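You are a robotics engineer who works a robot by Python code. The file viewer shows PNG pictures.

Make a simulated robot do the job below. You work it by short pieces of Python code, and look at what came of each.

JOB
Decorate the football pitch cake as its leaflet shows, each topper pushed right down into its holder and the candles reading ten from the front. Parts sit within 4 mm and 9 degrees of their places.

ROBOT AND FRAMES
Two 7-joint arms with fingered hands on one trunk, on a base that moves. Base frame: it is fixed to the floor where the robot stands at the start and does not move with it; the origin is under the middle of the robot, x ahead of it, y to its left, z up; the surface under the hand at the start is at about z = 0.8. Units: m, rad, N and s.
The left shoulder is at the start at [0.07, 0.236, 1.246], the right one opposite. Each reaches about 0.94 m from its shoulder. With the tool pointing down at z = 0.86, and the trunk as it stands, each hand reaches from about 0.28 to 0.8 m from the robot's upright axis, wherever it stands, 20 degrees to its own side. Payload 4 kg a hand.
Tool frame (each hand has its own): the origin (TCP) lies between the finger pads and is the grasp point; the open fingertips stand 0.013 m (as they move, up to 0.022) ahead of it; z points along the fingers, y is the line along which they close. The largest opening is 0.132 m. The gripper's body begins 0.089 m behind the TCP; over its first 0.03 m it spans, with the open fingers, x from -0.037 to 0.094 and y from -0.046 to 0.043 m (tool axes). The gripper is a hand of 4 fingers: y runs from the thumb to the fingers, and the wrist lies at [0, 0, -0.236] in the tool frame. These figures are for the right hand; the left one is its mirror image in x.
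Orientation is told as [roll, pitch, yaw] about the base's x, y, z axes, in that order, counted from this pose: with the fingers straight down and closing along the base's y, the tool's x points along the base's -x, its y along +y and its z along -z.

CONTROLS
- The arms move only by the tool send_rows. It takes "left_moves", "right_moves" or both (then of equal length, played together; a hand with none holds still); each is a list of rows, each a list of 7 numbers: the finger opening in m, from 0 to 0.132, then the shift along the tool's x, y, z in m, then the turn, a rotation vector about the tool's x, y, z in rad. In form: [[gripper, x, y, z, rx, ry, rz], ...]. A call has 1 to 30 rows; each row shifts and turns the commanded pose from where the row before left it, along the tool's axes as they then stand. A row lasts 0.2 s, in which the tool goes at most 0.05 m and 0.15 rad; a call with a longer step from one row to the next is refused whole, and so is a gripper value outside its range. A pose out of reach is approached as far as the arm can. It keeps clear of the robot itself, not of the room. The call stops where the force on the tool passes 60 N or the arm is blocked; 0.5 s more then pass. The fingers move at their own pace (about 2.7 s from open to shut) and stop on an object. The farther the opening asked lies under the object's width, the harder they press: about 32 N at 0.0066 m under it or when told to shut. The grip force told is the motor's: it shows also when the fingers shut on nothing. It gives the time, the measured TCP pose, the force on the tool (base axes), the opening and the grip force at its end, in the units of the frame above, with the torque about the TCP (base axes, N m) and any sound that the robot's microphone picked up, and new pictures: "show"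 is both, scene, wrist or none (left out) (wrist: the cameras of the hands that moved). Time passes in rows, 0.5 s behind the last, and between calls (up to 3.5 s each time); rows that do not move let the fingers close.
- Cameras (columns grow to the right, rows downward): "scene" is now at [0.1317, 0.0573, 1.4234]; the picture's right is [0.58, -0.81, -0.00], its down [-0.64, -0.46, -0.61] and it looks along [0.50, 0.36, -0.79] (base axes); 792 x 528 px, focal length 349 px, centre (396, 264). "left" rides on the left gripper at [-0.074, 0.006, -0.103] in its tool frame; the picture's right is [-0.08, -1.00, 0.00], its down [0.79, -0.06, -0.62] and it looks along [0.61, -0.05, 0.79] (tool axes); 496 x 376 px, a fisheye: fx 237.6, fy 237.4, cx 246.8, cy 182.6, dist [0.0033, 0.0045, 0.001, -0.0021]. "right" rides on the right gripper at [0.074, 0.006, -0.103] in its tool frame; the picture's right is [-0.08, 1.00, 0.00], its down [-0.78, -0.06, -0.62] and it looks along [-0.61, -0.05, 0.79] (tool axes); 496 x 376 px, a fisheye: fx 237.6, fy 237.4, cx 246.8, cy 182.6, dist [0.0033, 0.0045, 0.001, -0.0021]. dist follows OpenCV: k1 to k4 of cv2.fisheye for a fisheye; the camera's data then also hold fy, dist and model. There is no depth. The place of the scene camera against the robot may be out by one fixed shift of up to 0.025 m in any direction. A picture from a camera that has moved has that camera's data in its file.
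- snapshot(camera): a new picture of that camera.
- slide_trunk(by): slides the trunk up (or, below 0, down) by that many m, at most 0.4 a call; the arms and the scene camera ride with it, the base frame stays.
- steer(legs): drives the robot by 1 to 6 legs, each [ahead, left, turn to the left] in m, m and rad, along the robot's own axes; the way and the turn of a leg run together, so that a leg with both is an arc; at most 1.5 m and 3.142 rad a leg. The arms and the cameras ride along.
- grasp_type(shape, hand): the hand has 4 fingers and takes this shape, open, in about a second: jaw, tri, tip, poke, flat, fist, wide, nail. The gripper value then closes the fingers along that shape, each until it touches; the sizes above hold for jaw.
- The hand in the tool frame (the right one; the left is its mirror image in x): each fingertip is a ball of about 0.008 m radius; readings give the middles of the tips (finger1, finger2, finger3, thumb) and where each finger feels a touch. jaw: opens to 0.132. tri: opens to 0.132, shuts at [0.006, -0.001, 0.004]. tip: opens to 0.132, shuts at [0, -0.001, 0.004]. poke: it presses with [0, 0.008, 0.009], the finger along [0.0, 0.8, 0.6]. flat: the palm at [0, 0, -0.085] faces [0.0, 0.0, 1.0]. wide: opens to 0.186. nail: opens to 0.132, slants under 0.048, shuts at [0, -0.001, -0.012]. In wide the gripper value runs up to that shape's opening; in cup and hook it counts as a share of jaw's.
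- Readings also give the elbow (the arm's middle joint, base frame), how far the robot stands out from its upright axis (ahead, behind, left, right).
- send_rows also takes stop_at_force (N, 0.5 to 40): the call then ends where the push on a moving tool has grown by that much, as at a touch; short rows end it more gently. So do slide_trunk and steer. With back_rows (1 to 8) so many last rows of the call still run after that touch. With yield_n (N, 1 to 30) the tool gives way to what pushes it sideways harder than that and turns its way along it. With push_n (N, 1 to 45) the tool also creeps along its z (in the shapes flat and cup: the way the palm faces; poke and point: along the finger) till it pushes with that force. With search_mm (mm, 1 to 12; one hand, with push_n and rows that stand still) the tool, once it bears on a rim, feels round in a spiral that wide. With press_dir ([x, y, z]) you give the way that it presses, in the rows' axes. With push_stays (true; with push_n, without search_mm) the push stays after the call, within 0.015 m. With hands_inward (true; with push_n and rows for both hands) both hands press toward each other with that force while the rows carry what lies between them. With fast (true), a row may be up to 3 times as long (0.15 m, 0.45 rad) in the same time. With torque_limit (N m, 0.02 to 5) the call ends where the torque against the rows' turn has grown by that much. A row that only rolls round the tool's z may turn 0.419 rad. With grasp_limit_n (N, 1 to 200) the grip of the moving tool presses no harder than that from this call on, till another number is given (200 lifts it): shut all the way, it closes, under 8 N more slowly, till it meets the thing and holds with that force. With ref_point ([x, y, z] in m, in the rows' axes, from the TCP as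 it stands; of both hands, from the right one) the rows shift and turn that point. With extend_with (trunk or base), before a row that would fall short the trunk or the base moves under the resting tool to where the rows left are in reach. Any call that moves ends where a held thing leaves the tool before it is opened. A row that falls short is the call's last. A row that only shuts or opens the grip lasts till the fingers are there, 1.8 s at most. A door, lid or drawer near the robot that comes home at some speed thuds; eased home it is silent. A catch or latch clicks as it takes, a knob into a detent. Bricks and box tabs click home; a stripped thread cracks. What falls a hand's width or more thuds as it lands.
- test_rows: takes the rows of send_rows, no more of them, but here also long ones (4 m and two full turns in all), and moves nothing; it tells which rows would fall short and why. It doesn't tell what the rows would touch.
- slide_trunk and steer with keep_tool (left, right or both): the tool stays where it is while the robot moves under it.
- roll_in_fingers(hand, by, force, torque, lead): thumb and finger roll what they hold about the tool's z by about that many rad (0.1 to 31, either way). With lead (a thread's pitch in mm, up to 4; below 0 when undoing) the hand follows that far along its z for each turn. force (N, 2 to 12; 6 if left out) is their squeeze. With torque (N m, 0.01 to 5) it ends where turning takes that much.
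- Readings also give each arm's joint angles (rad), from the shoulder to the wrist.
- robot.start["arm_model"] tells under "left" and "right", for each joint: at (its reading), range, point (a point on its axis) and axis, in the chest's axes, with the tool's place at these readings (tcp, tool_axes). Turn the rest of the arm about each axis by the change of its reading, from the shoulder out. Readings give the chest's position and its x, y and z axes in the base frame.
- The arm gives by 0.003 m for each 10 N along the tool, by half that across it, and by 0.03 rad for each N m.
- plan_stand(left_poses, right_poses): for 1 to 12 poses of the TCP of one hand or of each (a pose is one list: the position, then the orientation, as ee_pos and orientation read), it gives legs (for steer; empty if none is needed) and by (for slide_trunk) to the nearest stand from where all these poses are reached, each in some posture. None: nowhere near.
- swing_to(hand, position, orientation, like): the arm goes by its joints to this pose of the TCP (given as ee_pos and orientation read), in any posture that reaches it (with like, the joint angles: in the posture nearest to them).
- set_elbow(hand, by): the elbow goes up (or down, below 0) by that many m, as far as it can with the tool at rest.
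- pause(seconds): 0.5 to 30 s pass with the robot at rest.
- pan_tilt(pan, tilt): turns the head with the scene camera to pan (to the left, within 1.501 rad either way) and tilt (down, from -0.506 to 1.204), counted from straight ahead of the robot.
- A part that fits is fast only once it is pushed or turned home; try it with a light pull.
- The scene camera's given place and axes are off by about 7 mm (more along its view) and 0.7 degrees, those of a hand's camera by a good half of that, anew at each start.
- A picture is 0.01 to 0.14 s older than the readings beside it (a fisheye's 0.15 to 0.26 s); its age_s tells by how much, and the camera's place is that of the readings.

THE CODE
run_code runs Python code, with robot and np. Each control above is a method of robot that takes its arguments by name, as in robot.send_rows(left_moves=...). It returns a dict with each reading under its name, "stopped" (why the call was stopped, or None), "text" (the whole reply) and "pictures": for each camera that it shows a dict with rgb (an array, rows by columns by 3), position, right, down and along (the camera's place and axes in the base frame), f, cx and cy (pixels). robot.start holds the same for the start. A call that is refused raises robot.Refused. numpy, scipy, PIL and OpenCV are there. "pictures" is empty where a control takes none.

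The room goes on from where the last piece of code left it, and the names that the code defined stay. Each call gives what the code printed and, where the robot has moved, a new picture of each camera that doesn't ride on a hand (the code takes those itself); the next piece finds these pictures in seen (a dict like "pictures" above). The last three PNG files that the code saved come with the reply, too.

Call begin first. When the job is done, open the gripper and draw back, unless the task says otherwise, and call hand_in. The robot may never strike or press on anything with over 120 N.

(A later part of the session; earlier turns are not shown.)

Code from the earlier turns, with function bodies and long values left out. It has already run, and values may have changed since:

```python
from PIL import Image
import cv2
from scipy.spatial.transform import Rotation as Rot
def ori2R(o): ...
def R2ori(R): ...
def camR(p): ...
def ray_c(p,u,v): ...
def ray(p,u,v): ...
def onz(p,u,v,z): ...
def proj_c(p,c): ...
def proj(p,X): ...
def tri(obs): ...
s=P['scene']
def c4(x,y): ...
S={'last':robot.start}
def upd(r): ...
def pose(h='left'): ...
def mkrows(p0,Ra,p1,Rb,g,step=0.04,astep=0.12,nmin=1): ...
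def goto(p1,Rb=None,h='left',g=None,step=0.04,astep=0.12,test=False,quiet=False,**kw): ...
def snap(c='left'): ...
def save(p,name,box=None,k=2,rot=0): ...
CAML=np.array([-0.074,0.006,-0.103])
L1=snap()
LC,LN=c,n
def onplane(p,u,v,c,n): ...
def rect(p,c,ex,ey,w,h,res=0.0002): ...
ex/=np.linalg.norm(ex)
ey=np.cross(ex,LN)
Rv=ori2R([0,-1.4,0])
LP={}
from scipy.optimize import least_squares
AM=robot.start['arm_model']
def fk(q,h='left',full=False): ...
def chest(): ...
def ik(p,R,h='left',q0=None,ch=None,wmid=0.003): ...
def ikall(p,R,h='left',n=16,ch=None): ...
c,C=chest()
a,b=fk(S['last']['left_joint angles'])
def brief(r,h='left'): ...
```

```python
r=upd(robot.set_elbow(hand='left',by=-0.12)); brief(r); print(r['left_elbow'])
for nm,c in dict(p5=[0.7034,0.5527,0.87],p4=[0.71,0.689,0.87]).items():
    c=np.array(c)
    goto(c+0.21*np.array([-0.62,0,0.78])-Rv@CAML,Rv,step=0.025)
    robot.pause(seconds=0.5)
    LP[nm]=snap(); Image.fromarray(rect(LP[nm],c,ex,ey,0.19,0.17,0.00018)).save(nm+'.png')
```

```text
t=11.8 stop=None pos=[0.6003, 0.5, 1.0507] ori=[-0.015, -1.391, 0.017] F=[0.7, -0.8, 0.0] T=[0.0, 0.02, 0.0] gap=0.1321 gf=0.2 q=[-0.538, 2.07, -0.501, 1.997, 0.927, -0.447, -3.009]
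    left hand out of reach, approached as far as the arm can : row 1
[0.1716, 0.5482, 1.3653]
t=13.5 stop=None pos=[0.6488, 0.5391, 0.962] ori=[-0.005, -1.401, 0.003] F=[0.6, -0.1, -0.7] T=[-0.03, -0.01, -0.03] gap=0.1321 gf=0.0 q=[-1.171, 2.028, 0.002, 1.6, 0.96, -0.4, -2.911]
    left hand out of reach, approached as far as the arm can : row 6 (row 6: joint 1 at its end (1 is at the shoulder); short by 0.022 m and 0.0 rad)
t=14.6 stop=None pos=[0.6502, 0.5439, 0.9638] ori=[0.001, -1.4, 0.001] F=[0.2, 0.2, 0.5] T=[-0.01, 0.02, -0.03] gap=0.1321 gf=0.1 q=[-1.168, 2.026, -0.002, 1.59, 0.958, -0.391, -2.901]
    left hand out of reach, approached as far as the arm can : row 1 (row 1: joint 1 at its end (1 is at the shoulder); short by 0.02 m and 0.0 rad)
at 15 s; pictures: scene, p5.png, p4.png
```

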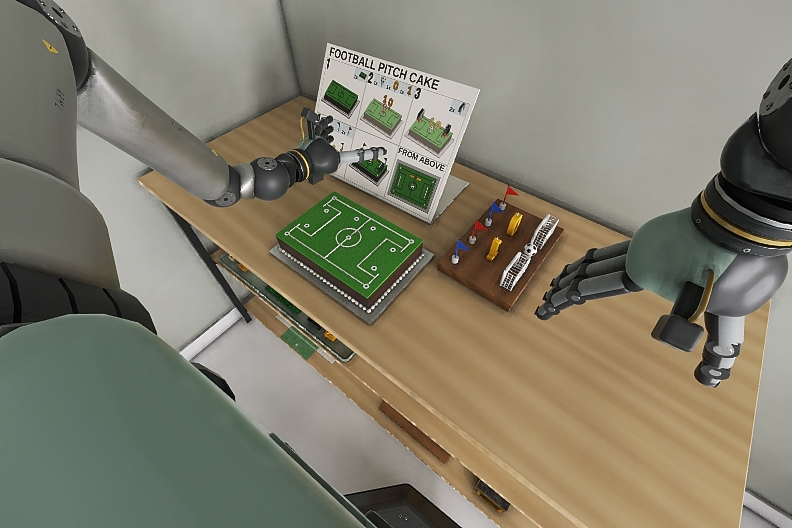

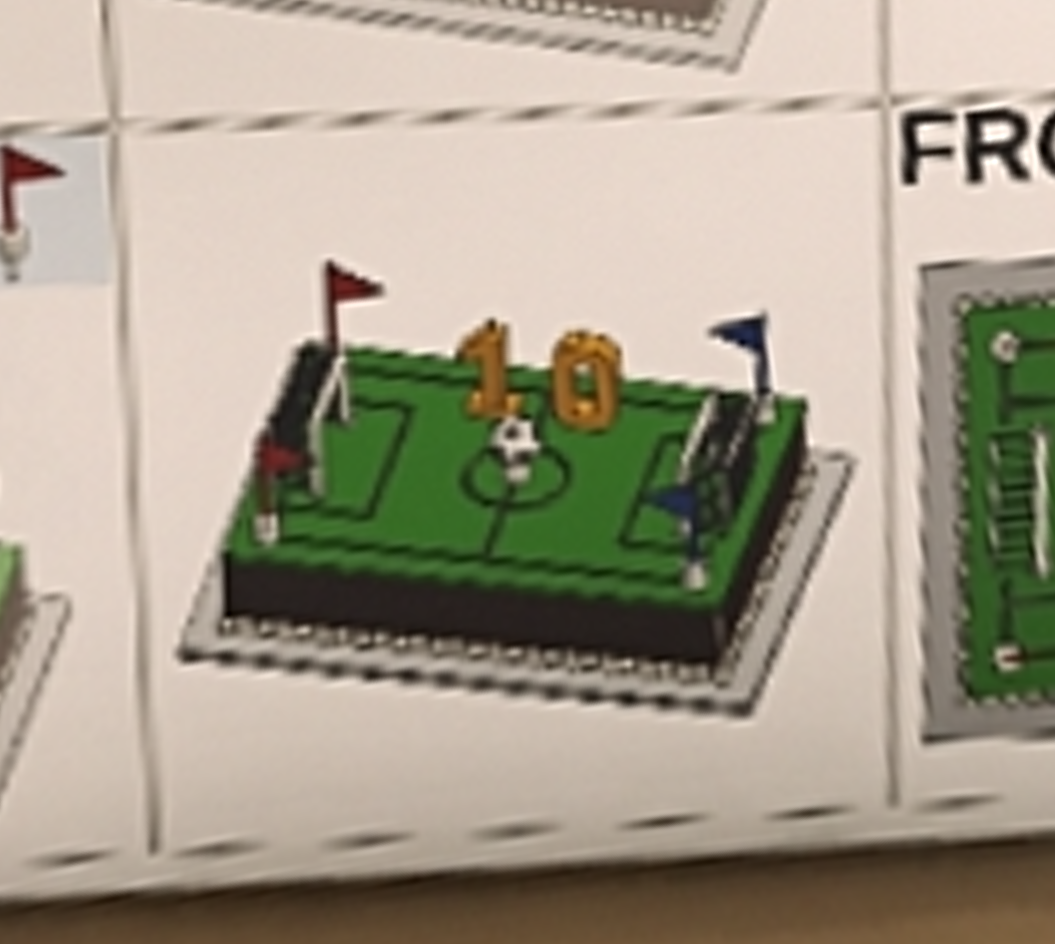

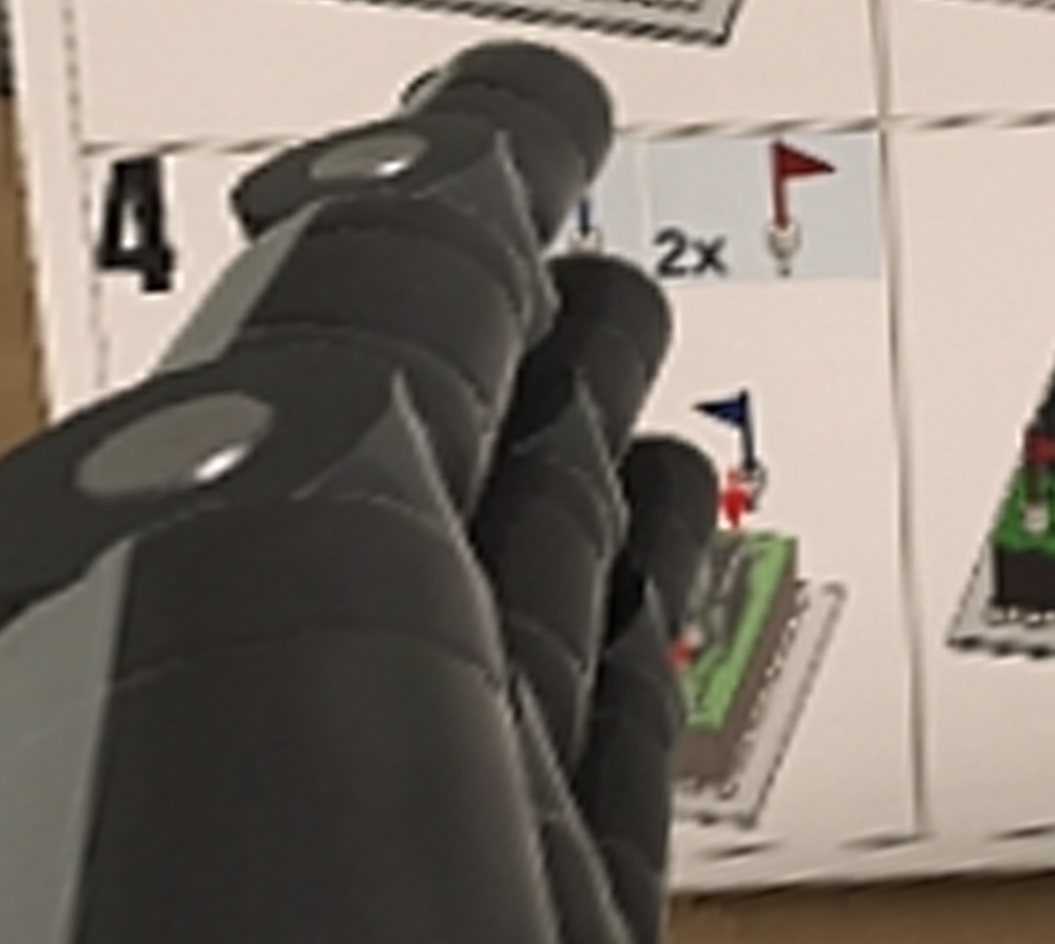

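```python
goto([0.63,0.53,1.03],Rv)
for nm,c in dict(p2=[0.78,0.5518,0.985],p3=[0.775,0.4183,0.985]).items():
    c=np.array(c)
    goto(c+0.21*np.array([-0.72,0,0.69])-Rv@CAML,Rv,step=0.025)
    robot.pause(seconds=0.5)
    LP[nm]=snap(); Image.fromarray(rect(LP[nm],c,ex,ey,0.19,0.17,0.00018)).save(nm+'.png')
goto([0.60,0.60,1.04],ori2R([0,-1.35,0.25]))
robot.pause(seconds=0.5)
LP['p4']=snap(); Image.fromarray(rect(LP['p4'],np.array([0.71,0.689,0.87]),ex,ey,0.19,0.17,0.00018)).save('p4.png')
```

```text
t=16.5 stop=None pos=[0.6279, 0.5283, 1.0281] ori=[0.0, -1.396, -0.009] F=[0.8, -0.1, 0.0] T=[0.0, -0.01, -0.06] gap=0.1321 gf=0.1 q=[-0.7, 2.019, -0.335, 1.817, 0.878, -0.377, -2.943]
t=18.3 stop=None pos=[0.7208, 0.5485, 1.0394] ori=[0.011, -1.403, -0.01] F=[-0.3, -0.2, 0.2] T=[0.01, -0.05, 0.03] gap=0.1321 gf=0.1 q=[-0.976, 2.112, 0.007, 1.52, 0.716, -0.347, -2.717]
t=20.6 stop=None pos=[0.7135, 0.4125, 1.0395] ori=[0.005, -1.402, -0.001] F=[0.2, 0.0, 0.4] T=[0.0, -0.03, -0.01] gap=0.1321 gf=0.1 q=[-0.967, 2.288, 0.04, 1.831, 0.731, -0.698, -2.794]
t=22.7 stop=None pos=[0.599, 0.6006, 1.0407] ori=[-0.009, -1.348, 0.251] F=[0.8, 0.5, -0.7] T=[0.0, 0.0, -0.01] gap=0.1321 gf=0.0 q=[-0.51, 2.1, -0.546, 1.883, 0.773, -0.581, -2.777]
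at 23 s; pictures: scene, p2.png, p3.png, p4.png
```

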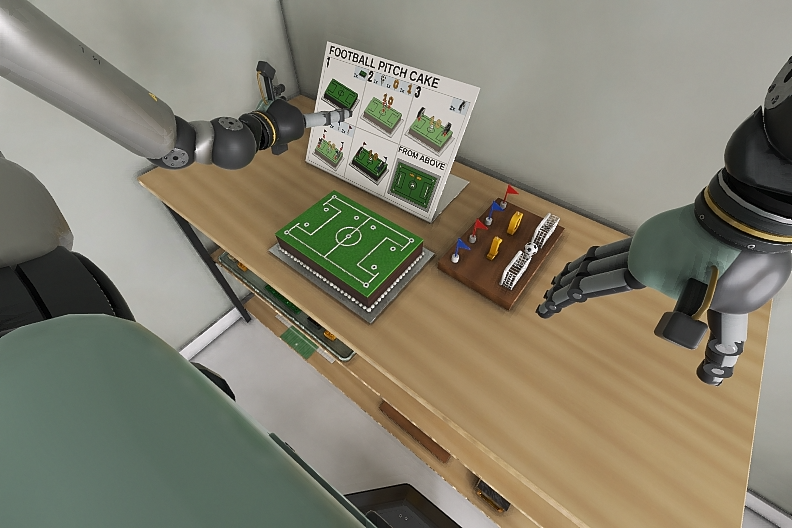

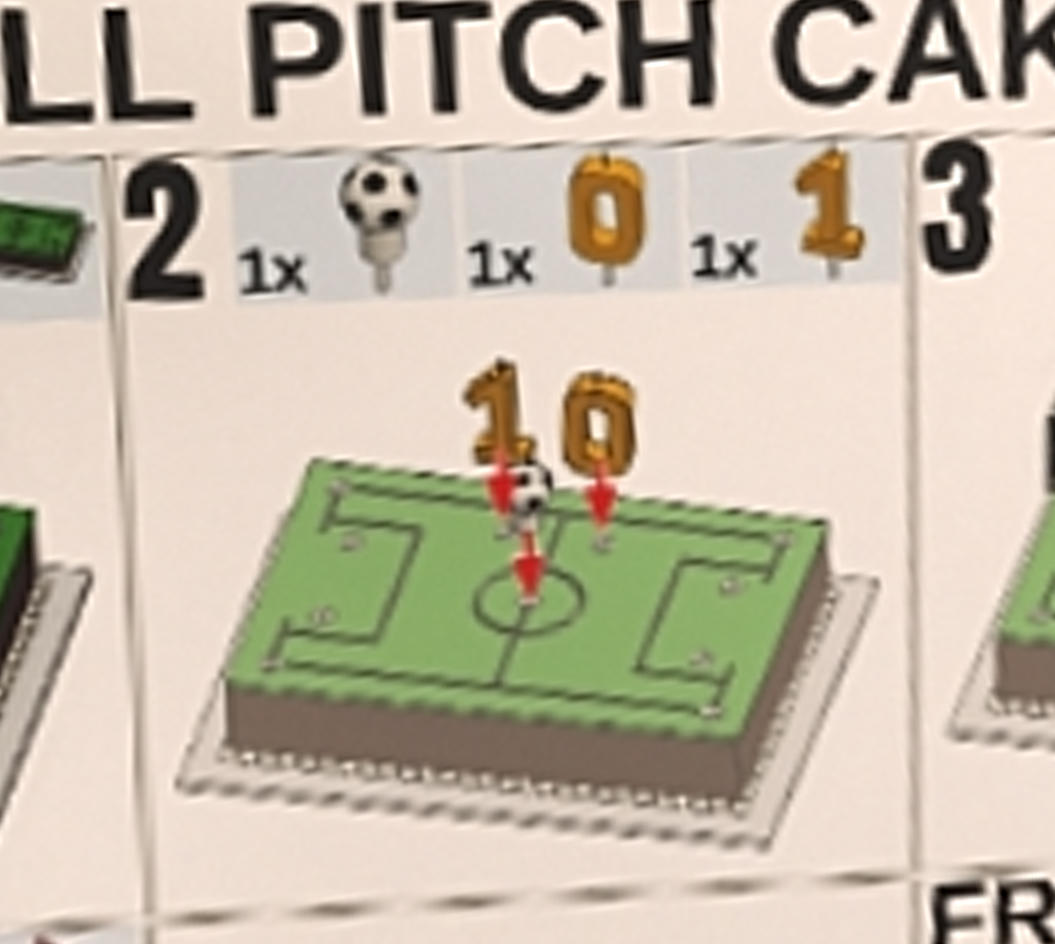

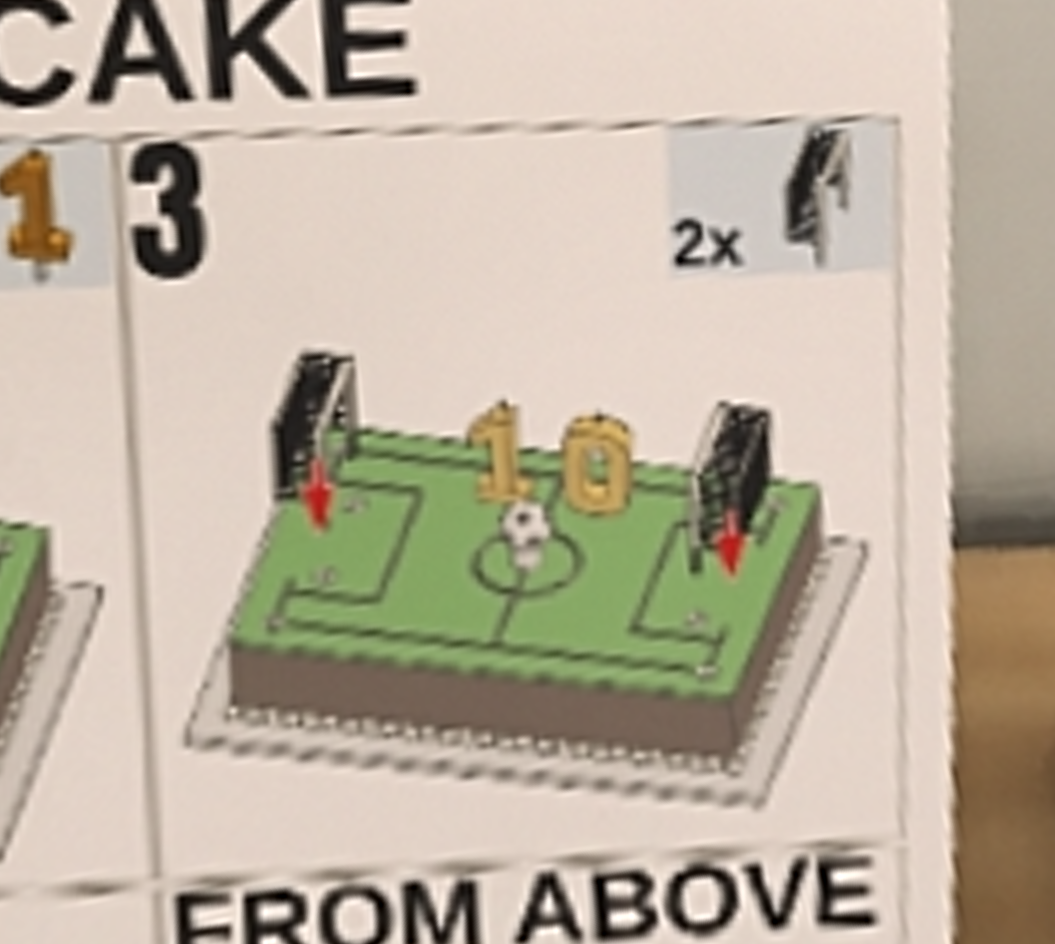

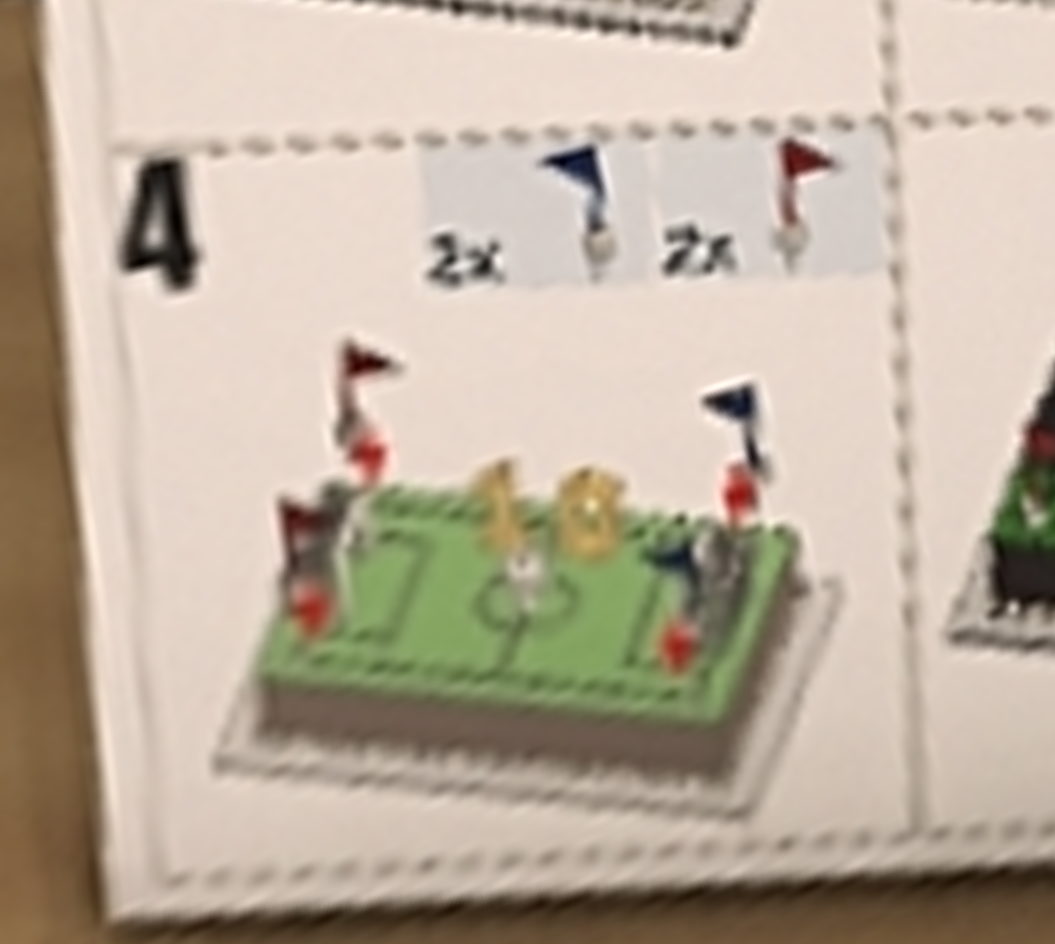

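```python
goto([0.50,0.45,1.12],ori2R([0,-0.6,0]))
r=upd(robot.pan_tilt(pan=0.3,tilt=1.2)); s2=r['pictures']['scene']; save(s2,'a.png',k=2)
L2=snap(); save(L2,'l.png',k=2)
```

```text
t=25.2 stop=None pos=[0.5012, 0.4492, 1.1211] ori=[0.008, -0.601, 0.003] F=[0.7, -0.1, 0.1] T=[-0.02, 0.04, 0.0] gap=0.1321 gf=0.0 q=[0.127, 2.459, -0.347, 2.222, -0.393, 0.166, -2.307]
at 26 s; pictures: scene, a.png, l.png
```

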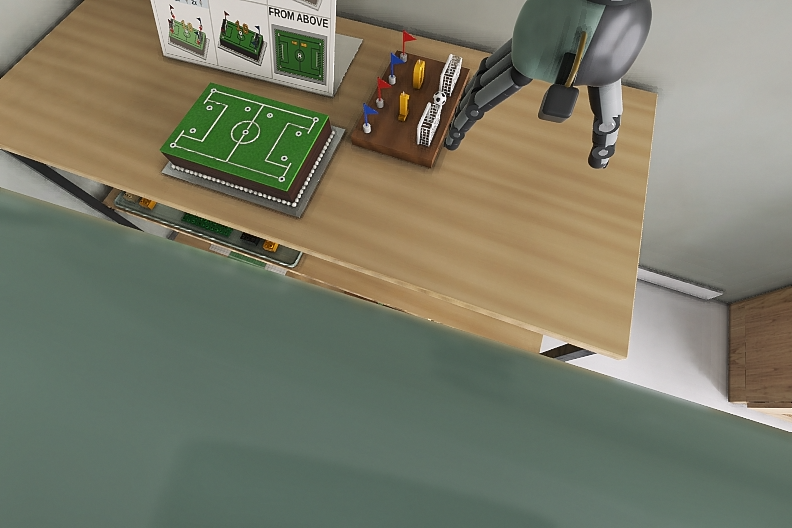

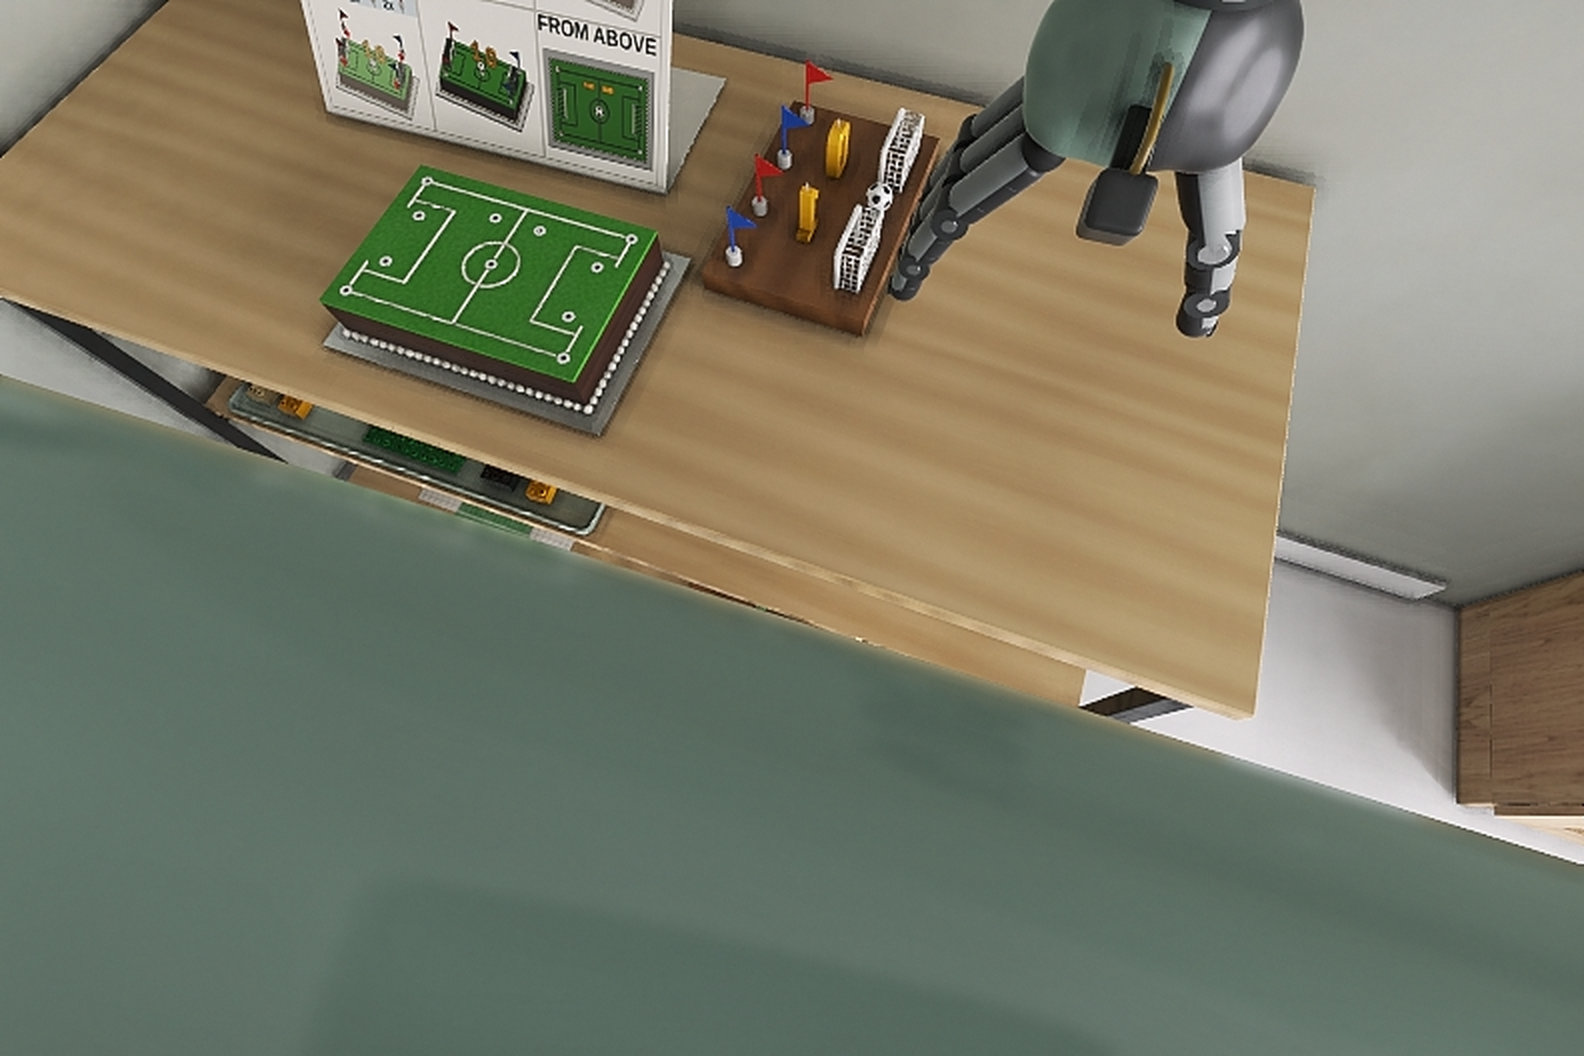

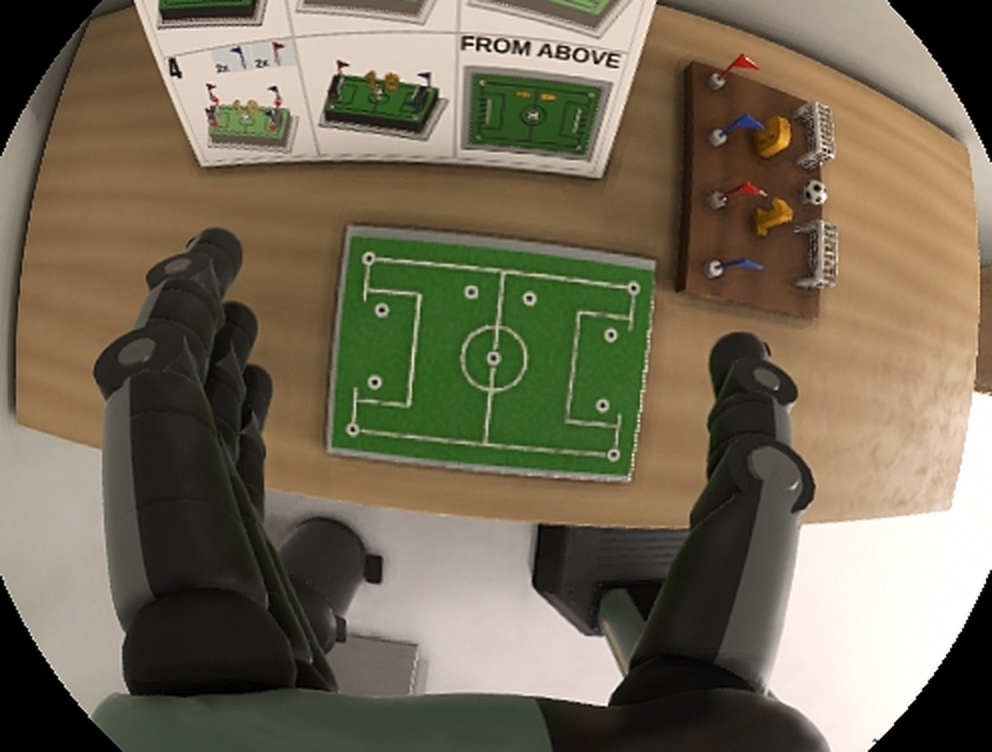

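```python
r=upd(robot.pan_tilt(pan=0.55,tilt=0.9))
goto([0.30,0.52,1.10],ori2R([0,-0.3,0]))
L3=snap(); save(L3,'l.png',k=2); print(L3['position'])
```

```text
t=29.4 stop=None pos=[0.2999, 0.5186, 1.1003] ori=[-0.003, -0.297, -0.002] F=[-0.2, 1.6, -0.7] T=[-0.03, 0.02, -0.02] gap=0.1321 gf=0.0 q=[0.799, 2.386, -0.737, 2.314, -1.023, 0.454, -2.765]
[0.3383 0.5262 1.2206]
at 29 s; pictures: scene, l.png
```

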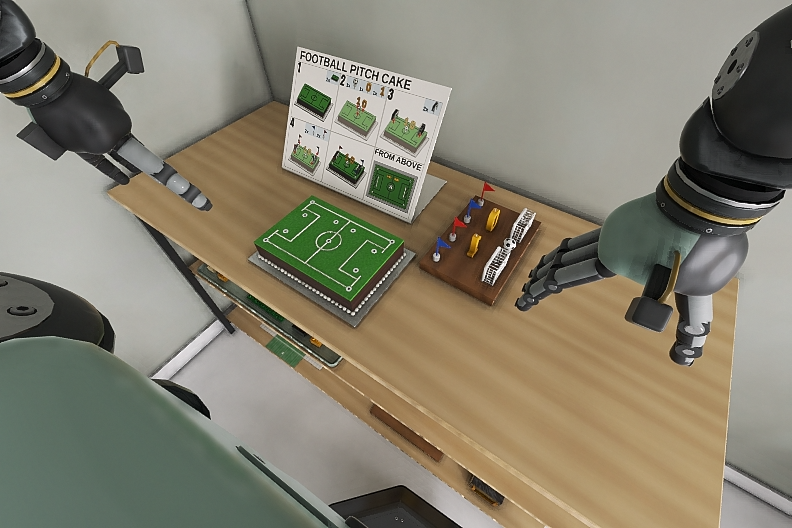

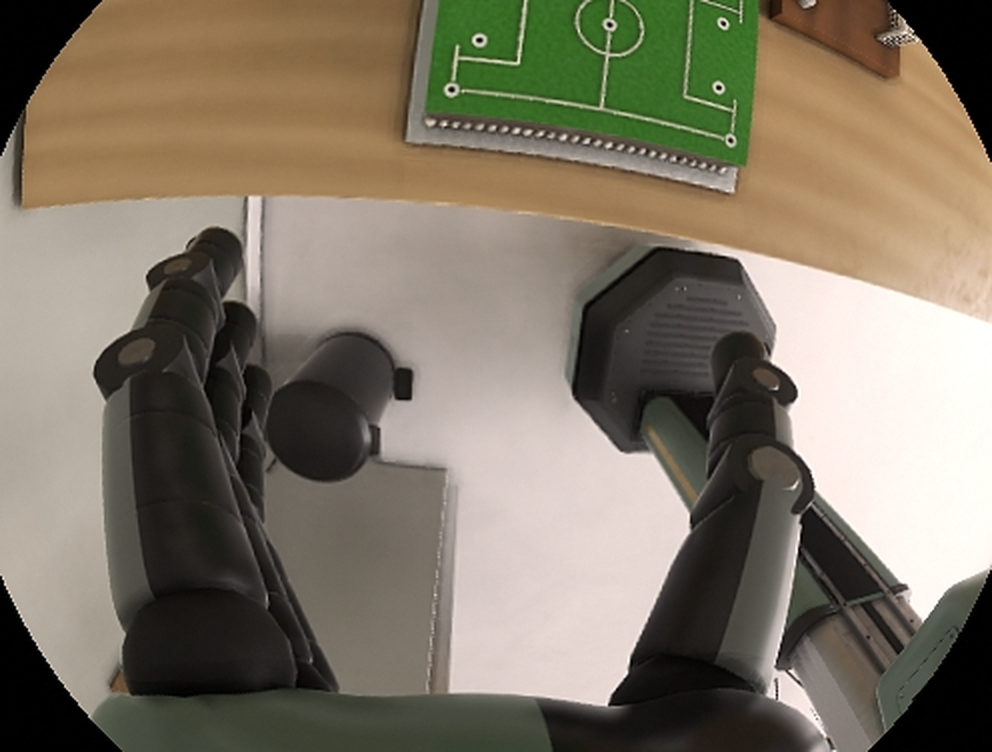

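```python
s3=seen['scene']
print(tri([(s3,401,486),(L3,657/2,249/2)]))
print('leg foot',onz(s3,232,332,0.0),'table edge',onz(s3,108,190,0.8),onz(s3,590,520,0.8))
for z in(0.1,0.2,0.3,0.4): print(z,onz(s3,380,435,z),onz(s3,232,322,z))
save(s3,'a.png',box=(180,250,580,528),k=3)
for dx,dy in[(0,0),(0.06,0),(0.06,0.08),(0.1,0.08)]:
  for dz in(0,-0.1,0.1):
    ch=(np.array([0.004+dx,dy,1.2456+dz]),np.eye(3));o=[]
    for p in([0.77,0.23,0.88],[0.77,0.23,0.98],[0.74,0.11,0.9],[0.57,0.23,0.88],[0.42,0.55,0.9],[0.42,0.33,0.9],[0.42,0.33,1.0]):
        best=(0,9,0)
        for q0 in([1.5,0.6,1.6,1.5,1.2,0.5,0],[1.8,0.4,1.6,1.5,1.2,-0.5,0],[0.1,2.2,0.1,2.1,-1.3,0.66,-2.4],[1.8,0.4,-1.6,1.5,-1.2,0.5,0]):
            q,e,m=ik(p,ori2R([0,0,0]),'left',q0,ch)
            if e<best[1]-0.001 or (e<0.002 and m>best[2]): best=(q,e,m)
        o.append(round(best[2],2) if best[1]<0.002 else -round(best[1],3))
    print(dx,dy,dz,o)
```

```text
(array([0.2477, 0.1063, 0.1574]), [array([-0.9,  0.8]), array([ 0.4, -0.6])])
leg foot [0.3719 1.0631 0.    ] table edge [0.3614 1.113  0.8   ] [ 0.2985 -0.1756  0.8   ]
0.1 [0.3471 0.2474 0.1   ] [0.3883 1.0284 0.1   ]
0.2 [0.331  0.2326 0.2   ] [0.3691 0.9546 0.2   ]
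0.3 [0.315  0.2179 0.3   ] [0.3499 0.8808 0.3   ]
0.4 [0.2989 0.2031 0.4   ] [0.3307 0.8071 0.4   ]
0 0 0 [np.float64(-0.03), np.float64(-0.03), np.float64(-0.016), np.float64(0.34), np.float64(0.49), np.float64(0.29), np.float64(0.29)]
0 0 -0.1 [np.float64(-0.03), np.float64(-0.041), np.float64(-0.017), np.float64(0.3), np.float64(0.47), np.float64(0.29), np.float64(0.22)]
0 0 0.1 [np.float64(-0.041), np.float64(-0.03), np.float64(-0.024), np.float64(0.39), np.float64(0.45), np.float64(0.29), np.float64(0.29)]
0.06 0 0 [np.float64(0.25), np.float64(0.13), np.float64(0.28), np.float64(0.32), np.float64(0.5), np.float64(0.16), np.float64(0.1)]
0.06 0 -0.1 [np.float64(0.13), np.float64(-0.004), np.float64(0.19), np.float64(0.28), np.float64(0.47), np.float64(0.1), np.float64(0.15)]
0.06 0 0.1 [np.float64(0.0), np.float64(0.25), np.float64(0.27), np.float64(0.37), np.float64(0.45), np.float64(0.26), np.float64(0.16)]
0.06 0.08 0 [np.float64(0.19), np.float64(0.07), np.float64(0.15), np.float64(0.35), np.float64(0.39), np.float64(0.12), np.float64(0.06)]
0.06 0.08 -0.1 [np.float64(0.07), np.float64(-0.005), np.float64(0.09), np.float64(0.33), np.float64(0.34), np.float64(0.06), np.float64(0.11)]
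0.06 0.08 0.1 [np.float64(-0.003), np.float64(0.19), np.float64(0.06), np.float64(0.38), np.float64(0.37), np.float64(0.29), np.float64(0.12)]
0.1 0.08 0 [np.float64(0.34), np.float64(0.25), np.float64(0.35), np.float64(0.35), np.float64(0.29), np.float64(0.0), np.float64(-0.019)]
0.1 0.08 -0.1 [np.float64(0.25), np.float64(0.11), np.float64(0.3), np.float64(0.33), np.float64(0.23), np.float64(-0.019), np.float64(-0.006)]
0.1 0.08 0.1 [np.float64(0.37), np.float64(0.34), np.float64(0.32), np.float64(0.37), np.float64(0.4), np.float64(0.18), np.float64(0.0)]
at 29 s; pictures: a.png
```

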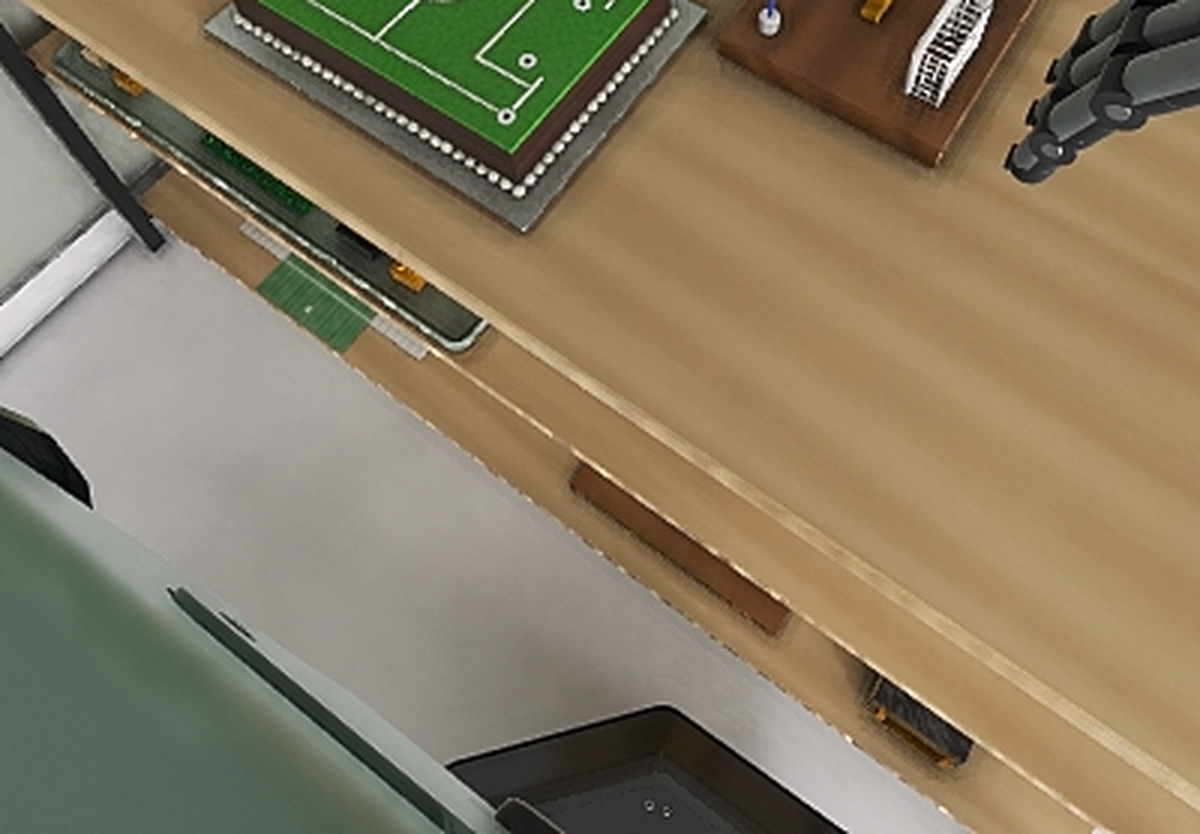

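```python
def ikdown(p,q0,ch,h='left'):
    c,C=ch;pl=C.T@(np.array(p)-c)
    rg=np.array(AM[h]['range'])[:6];mid=rg.mean(1);hw=(rg[:,1]-rg[:,0])/2
    def f(q):
        a,b=fk(np.r_[q,0],h);return np.r_[a-pl,0.3*((C@b)[:,2]-[0,0,-1]),0.003*((q-mid)/hw)**3]
    s_=least_squares(f,np.clip(q0[:6],rg[:,0]+1e-3,rg[:,1]-1e-3),bounds=(rg[:,0],rg[:,1]),max_nfev=40)
    q=s_.x;a,b,pp=fk(np.r_[q,0],h,True)
    return q,np.linalg.norm(s_.fun[:6]),np.min(np.minimum(q-rg[:,0],rg[:,1]-q)),R2ori(C@b)[2],c+C@pp[3]
PT=([0.77,0.23,0.88],[0.77,0.23,0.98],[0.74,0.11,0.9],[0.57,0.23,0.88],[0.42,0.55,0.9],[0.42,0.33,0.9],[0.42,0.33,1.0])
for dx,dy,th,dz in[(0.03,0,-0.2,0.05),(0.04,0,-0.3,0.05),(0.04,-0.05,-0.3,0.05)]:
    ch=(np.array([0.004+dx,dy,1.2456+dz]),Rot.from_euler('z',th).as_matrix());print(dx,dy,th,dz)
    for q0 in([1.8,0.4,1.6,1.5,1.2,-0.5,0],[0.1,2.2,0.1,2.1,-1.3,0.66,-2.4]):
        for p in PT:
            q,e,m,y,el=ikdown(p,np.array(q0),ch);print('  ',p,q.round(2),round(e,3),round(m,2),'yaw@q7=0',round(y,2),el.round(2))
        print()
```

```text
0.03 0 -0.2 0.05
   [0.77, 0.23, 0.88] [1.55 0.04 2.2  0.64 1.15 0.48] 0.0 0.31 yaw@q7=0 0.59 [0.49 0.19 1.27]
   [0.77, 0.23, 0.98] [ 1.8  -0.01  2.28  0.87  1.15  0.62] 0.0 0.28 yaw@q7=0 0.71 [0.49 0.17 1.36]
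   [0.74, 0.11, 0.9] [ 1.66 -0.27  2.21  0.93  1.1   0.43] 0.0 0.13 yaw@q7=0 0.53 [0.47 0.08 1.31]
   [0.57, 0.23, 0.88] [ 1.94 -0.29  2.46  1.87  0.74  0.14] 0.0 0.1 yaw@q7=0 1.27 [0.45 0.07 1.4 ]
   [0.42, 0.55, 0.9] [1.89 0.43 2.04 1.85 0.91 0.13] 0.0 0.52 yaw@q7=0 2.05 [0.47 0.32 1.38]
   [0.42, 0.33, 0.9] [ 1.95 -0.13  2.29  2.31  0.82 -0.11] 0.0 0.2 yaw@q7=0 1.79 [0.47 0.13 1.41]
   [0.42, 0.33, 1.0] [ 2.28 -0.19  2.2   2.43  0.77  0.16] 0.0 0.09 yaw@q7=0 1.88 [0.41 0.12 1.51]

   [0.77, 0.23, 0.88] [-1.15  2.57  0.4   1.38 -0.56  0.44] 0.069 0.0 yaw@q7=0 2.06 [0.46 0.33 1.39]
   [0.77, 0.23, 0.98] [-1.15  2.57  0.64  1.21 -0.93  0.54] 0.033 0.0 yaw@q7=0 2.27 [0.46 0.33 1.4 ]
   [0.74, 0.11, 0.9] [-1.15  2.57  0.63  1.54 -0.71  0.31] 0.084 0.0 yaw@q7=0 1.95 [0.46 0.33 1.4 ]
   [0.57, 0.23, 0.88] [-1.11  2.4   0.49  1.87 -0.77  0.13] 0.0 0.04 yaw@q7=0 1.95 [0.44 0.39 1.39]
   [0.42, 0.55, 0.9] [ 0.18  1.96 -0.94  1.87 -0.77  0.18] 0.0 0.61 yaw@q7=0 2.8 [0.21 0.54 1.41]
   [0.42, 0.33, 0.9] [-0.54  1.95 -0.04  2.31 -0.9  -0.13] 0.0 0.21 yaw@q7=0 2.15 [0.3  0.51 1.39]
   [0.42, 0.33, 1.0] [-0.09  2.09 -0.19  2.42 -1.    0.14] 0.0 0.09 yaw@q7=0 2.08 [0.25 0.51 1.46]

0.04 0 -0.3 0.05
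   [0.77, 0.23, 0.88] [1.62 0.02 2.14 0.96 1.11 0.36] 0.0 0.36 yaw@q7=0 0.75 [0.52 0.13 1.3 ]
   [0.77, 0.23, 0.98] [1.86 0.   2.22 1.13 1.09 0.54] 0.0 0.34 yaw@q7=0 0.86 [0.51 0.13 1.38]
   [0.74, 0.11, 0.9] [ 1.73 -0.25  2.24  1.19  1.03  0.37] 0.0 0.15 yaw@q7=0 0.69 [0.48 0.04 1.33]
   [0.57, 0.23, 0.88] [ 1.91 -0.23  2.38  1.97  0.78  0.06] 0.0 0.17 yaw@q7=0 1.32 [0.48 0.05 1.39]
   [0.42, 0.55, 0.9] [1.98 0.6  1.99 1.89 0.85 0.13] 0.0 0.58 yaw@q7=0 2.16 [0.48 0.34 1.39]
   [0.42, 0.33, 0.9] [ 1.9  -0.    2.2   2.38  0.89 -0.17] 0.0 0.14 yaw@q7=0 1.9 [0.5  0.13 1.39]
   [0.42, 0.33, 1.0] [ 2.21 -0.1   2.03  2.5   0.84  0.12] 0.0 0.01 yaw@q7=0 1.99 [0.45 0.11 1.5 ]

   [0.77, 0.23, 0.88] [-1.15  2.57  0.25  1.35 -0.48  0.51] 0.033 0.0 yaw@q7=0 1.98 [0.5  0.29 1.39]
   [0.77, 0.23, 0.98] [-1.12  2.55  0.47  1.19 -0.9   0.64] 0.0 0.02 yaw@q7=0 2.23 [0.5  0.29 1.4 ]
   [0.74, 0.11, 0.9] [-1.15  2.57  0.54  1.5  -0.71  0.37] 0.044 0.0 yaw@q7=0 1.91 [0.5  0.29 1.39]
   [0.57, 0.23, 0.88] [-1.    2.27  0.35  1.97 -0.75  0.07] 0.0 0.15 yaw@q7=0 1.94 [0.45 0.39 1.4 ]
   [0.42, 0.55, 0.9] [ 0.41  2.05 -1.29  1.91 -0.67  0.18] 0.0 0.51 yaw@q7=0 2.82 [0.23 0.52 1.42]
   [0.42, 0.33, 0.9] [-0.04  1.91 -0.59  2.38 -0.89 -0.17] 0.0 0.14 yaw@q7=0 2.2 [0.3  0.51 1.39]
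   [0.42, 0.33, 1.0] [ 0.26  2.12 -0.58  2.5  -0.99  0.11] 0.0 0.02 yaw@q7=0 2.11 [0.25 0.5  1.46]

0.04 -0.05 -0.3 0.05
   [0.77, 0.23, 0.88] [1.61 0.12 2.14 0.92 1.12 0.37] 0.0 0.35 yaw@q7=0 0.82 [0.52 0.12 1.29]
   [0.77, 0.23, 0.98] [1.86 0.1  2.21 1.1  1.09 0.55] 0.0 0.36 yaw@q7=0 0.94 [0.51 0.11 1.38]
   [0.74, 0.11, 0.9] [ 1.73 -0.18  2.21  1.22  1.04  0.35] 0.0 0.22 yaw@q7=0 0.78 [0.49 0.01 1.33]
   [0.57, 0.23, 0.88] [ 1.85 -0.15  2.27  1.94  0.87  0.05] 0.0 0.25 yaw@q7=0 1.41 [0.49 0.03 1.37]
   [0.42, 0.55, 0.9] [2.02 0.73 1.97 1.73 0.83 0.22] 0.0 0.6 yaw@q7=0 2.17 [0.46 0.33 1.39]
   [0.42, 0.33, 0.9] [ 1.88  0.14  2.12  2.3   0.92 -0.12] 0.0 0.22 yaw@q7=0 2.0 [0.51 0.13 1.39]
   [0.42, 0.33, 1.0] [2.16 0.03 1.92 2.41 0.9  0.15] 0.0 0.1 yaw@q7=0 2.09 [0.47 0.1  1.48]

   [0.77, 0.23, 0.88] [-1.15  2.57  0.12  1.3  -0.37  0.57] 0.025 0.0 yaw@q7=0 1.98 [0.5  0.25 1.39]
   [0.77, 0.23, 0.98] [-1.09  2.5   0.39  1.17 -0.86  0.67] 0.0 0.06 yaw@q7=0 2.29 [0.49 0.27 1.4 ]
   [0.74, 0.11, 0.9] [-1.15  2.57  0.45  1.44 -0.68  0.43] 0.025 0.0 yaw@q7=0 1.96 [0.5  0.24 1.39]
   [0.57, 0.23, 0.88] [-0.91  2.17  0.24  1.95 -0.75  0.08] 0.0 0.24 yaw@q7=0 2.07 [0.43 0.37 1.4 ]
   [0.42, 0.55, 0.9] [ 0.36  2.04 -1.32  1.76 -0.62  0.29] 0.0 0.52 yaw@q7=0 2.9 [0.23 0.47 1.42]
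   [0.42, 0.33, 0.9] [ 0.23  1.96 -0.91  2.3  -0.83 -0.11] 0.0 0.21 yaw@q7=0 2.38 [0.27 0.47 1.41]
   [0.42, 0.33, 1.0] [ 0.44  2.16 -0.82  2.41 -0.98  0.14] 0.0 0.1 yaw@q7=0 2.32 [0.21 0.46 1.46]
at 29 s; pictures: none, as the robot has not moved
```

```python
for nm,a,b,c_ in [('redfar',(1012,700),(717,80),(1198,563)),('bluefar',(955,765),(718,136),(1235,648)),('rednear',(890,836),(717,200),(1268,746)),('bluenear',(821,915),(714,268),(1300,858)),('ball',(1122,873),(815,192),(1380,680))]:
    print(nm,tri([(s,*c4(*a)),(L2,b[0]/2,b[1]/2),(L1,c_[0]/3,c_[1]/3)]))
for dx,dy,th,dz in[(0.01,-0.03,-0.35,0.03)]:
    ch=(np.array([0.004+dx,dy,1.2456+dz]),Rot.from_euler('z',th).as_matrix());print(dx,dy,th,dz)
    for p in PT:
        q,e,m,y,el=ikdown(p,np.array([1.8,0.4,1.6,1.5,1.2,-0.5,0]),ch);print('  ',p,q.round(2),round(e,3),round(m,2),'yaw@q7=0',round(y,2),el.round(2))
```

```text
redfar (array([0.8019, 0.2165, 0.8309]), [array([-1.9,  2.3]), array([ 1. , -0.6]), array([ 0.1, -2.4])])
bluefar (array([0.7296, 0.2205, 0.8324]), [array([-2.2,  2.1]), array([ 1.5, -0.3]), array([-0.2, -2.6])])
rednear (array([0.6582, 0.2255, 0.8328]), [array([-2.1,  1.8]), array([ 1.1, -0.7]), array([ 0.2, -2.1])])
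bluenear (array([0.5877, 0.229 , 0.8326]), [array([-1.7,  1.2]), array([ 0.8, -0.3]), array([ 0.3, -1.9])])
ball (array([0.6885, 0.1067, 0.8498]), [array([-2.8,  2.6]), array([ 1.6, -0.9]), array([-0. , -2.1])])
0.01 -0.03 -0.35 0.03
   [0.77, 0.23, 0.88] [1.63 0.21 2.19 0.8  1.13 0.47] 0.0 0.34 yaw@q7=0 0.75 [0.5  0.14 1.28]
   [0.77, 0.23, 0.98] [1.88 0.19 2.25 0.98 1.1  0.65] 0.0 0.32 yaw@q7=0 0.86 [0.49 0.14 1.36]
   [0.74, 0.11, 0.9] [ 1.74 -0.11  2.2   1.11  1.08  0.41] 0.0 0.3 yaw@q7=0 0.7 [0.48 0.04 1.32]
   [0.57, 0.23, 0.88] [ 1.89 -0.13  2.24  1.91  0.89  0.11] 0.0 0.27 yaw@q7=0 1.35 [0.47 0.03 1.37]
   [0.42, 0.55, 0.9] [2.07 0.7  1.92 1.76 0.84 0.25] 0.0 0.62 yaw@q7=0 2.13 [0.45 0.32 1.39]
   [0.42, 0.33, 0.9] [ 1.94  0.11  2.09  2.3   0.91 -0.06] 0.0 0.22 yaw@q7=0 1.94 [0.48 0.12 1.39]
   [0.42, 0.33, 1.0] [ 2.2  -0.01  1.89  2.39  0.91  0.22] 0.0 0.12 yaw@q7=0 2.01 [0.43 0.09 1.47]
at 29 s; pictures: none, as the robot has not moved
```

```python
r=upd(robot.slide_trunk(by=0.04)); 
r=upd(robot.steer(legs=[[0.012,-0.025,-0.5]])); print(r['text'])
r=upd(robot.pan_tilt(pan=1.1,tilt=0.9))
```

```text
clock: 32.8
left_ee_pos: [0.5172, 0.2842, 1.1401]
left_orientation: [-0.003, -0.296, -0.5]
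left_ft_force: [-0.4, -0.1, 0.2]
left_wrist_torque: [0.01, 0.05, 0.01]
left_finger_gap: 0.1321
left_grip_force: 0.0
left_shape: jaw
left_fingertips: [[-0.0235, 0.0743, 0.005], [0.0002, 0.0737, 0.0049], [0.0232, 0.0742, 0.0049], [0.0002, -0.0764, 0.0037]]
left_joint angles: [0.801, 2.379, -0.731, 2.313, -1.031, 0.454, -2.763]
left_elbow: [0.1633, 0.443, 1.466]
right_ee_pos: [0.3504, -0.2516, 1.1208]
right_orientation: [-0.002, 0.004, -0.502]
right_ft_force: [-0.2, -0.3, -0.4]
right_wrist_torque: [0.0, -0.06, 0.02]
right_finger_gap: 0.1318
right_grip_force: 0.1
right_shape: jaw
right_fingertips: [[0.023, 0.0737, 0.0053], [-0.0005, 0.0736, 0.0058], [-0.0233, 0.0743, 0.0057], [0.0004, -0.0747, 0.0035]]
right_joint angles: [2.056, 0.337, -1.62, 2.03, -1.464, 0.461, 1.709]
right_elbow: [0.1764, -0.4855, 1.4454]
trunk travel left (down, up): [-0.763, 0.177]
robot x, y, heading: [0.0057, -0.0261, -0.499]
stands out: [0.457, 0.288, 0.602, 0.377]
chest position: [0.0067, -0.0267, 1.2843]
chest axes: [[0.8779, -0.4788, -0.0023], [0.4788, 0.8779, -0.0011], [0.0025, -0.0002, 1.0]]
head pan, tilt: [0.55, 0.902]
at 34 s; pictures: scene
```

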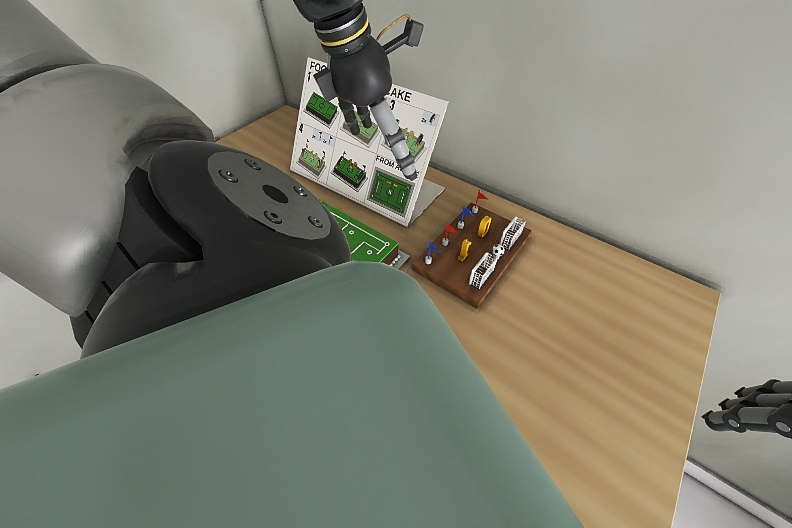

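```python
goto([0.50,0.33,1.17],ori2R([0,-0.2,0]))
Rt=ori2R([0,-0.2,0.0])
q,e,m=ik([0.55,0.30,1.15],Rt,'left',np.array([2.2,0.3,1.9,2.0,0.9,0.3,-1.8]));print(q,e,m)
try:
    r=upd(robot.swing_to(hand='left',position=[0.55,0.30,1.15],orientation=[0,-0.2,0],like=[float(x) for x in q])); brief(r); print(r['left_elbow'])
except robot.Refused as ex_: print(ex_)
```

```text
t=35.6 stop=None pos=[0.4992, 0.331, 1.1684] ori=[0.004, -0.199, -0.001] F=[-0.6, -0.5, 0.1] T=[0.02, 0.03, 0.02] gap=0.1321 gf=0.0 q=[0.766, 2.416, -0.625, 2.253, -1.244, 0.504, -2.377]
[ 2.4292 -0.0759  1.663   2.1799  1.0298  0.4688 -1.7466] 3.553486856003989e-05 0.3255625674075995
it found no way there; nothing moved
at 36 s; pictures: scene
```

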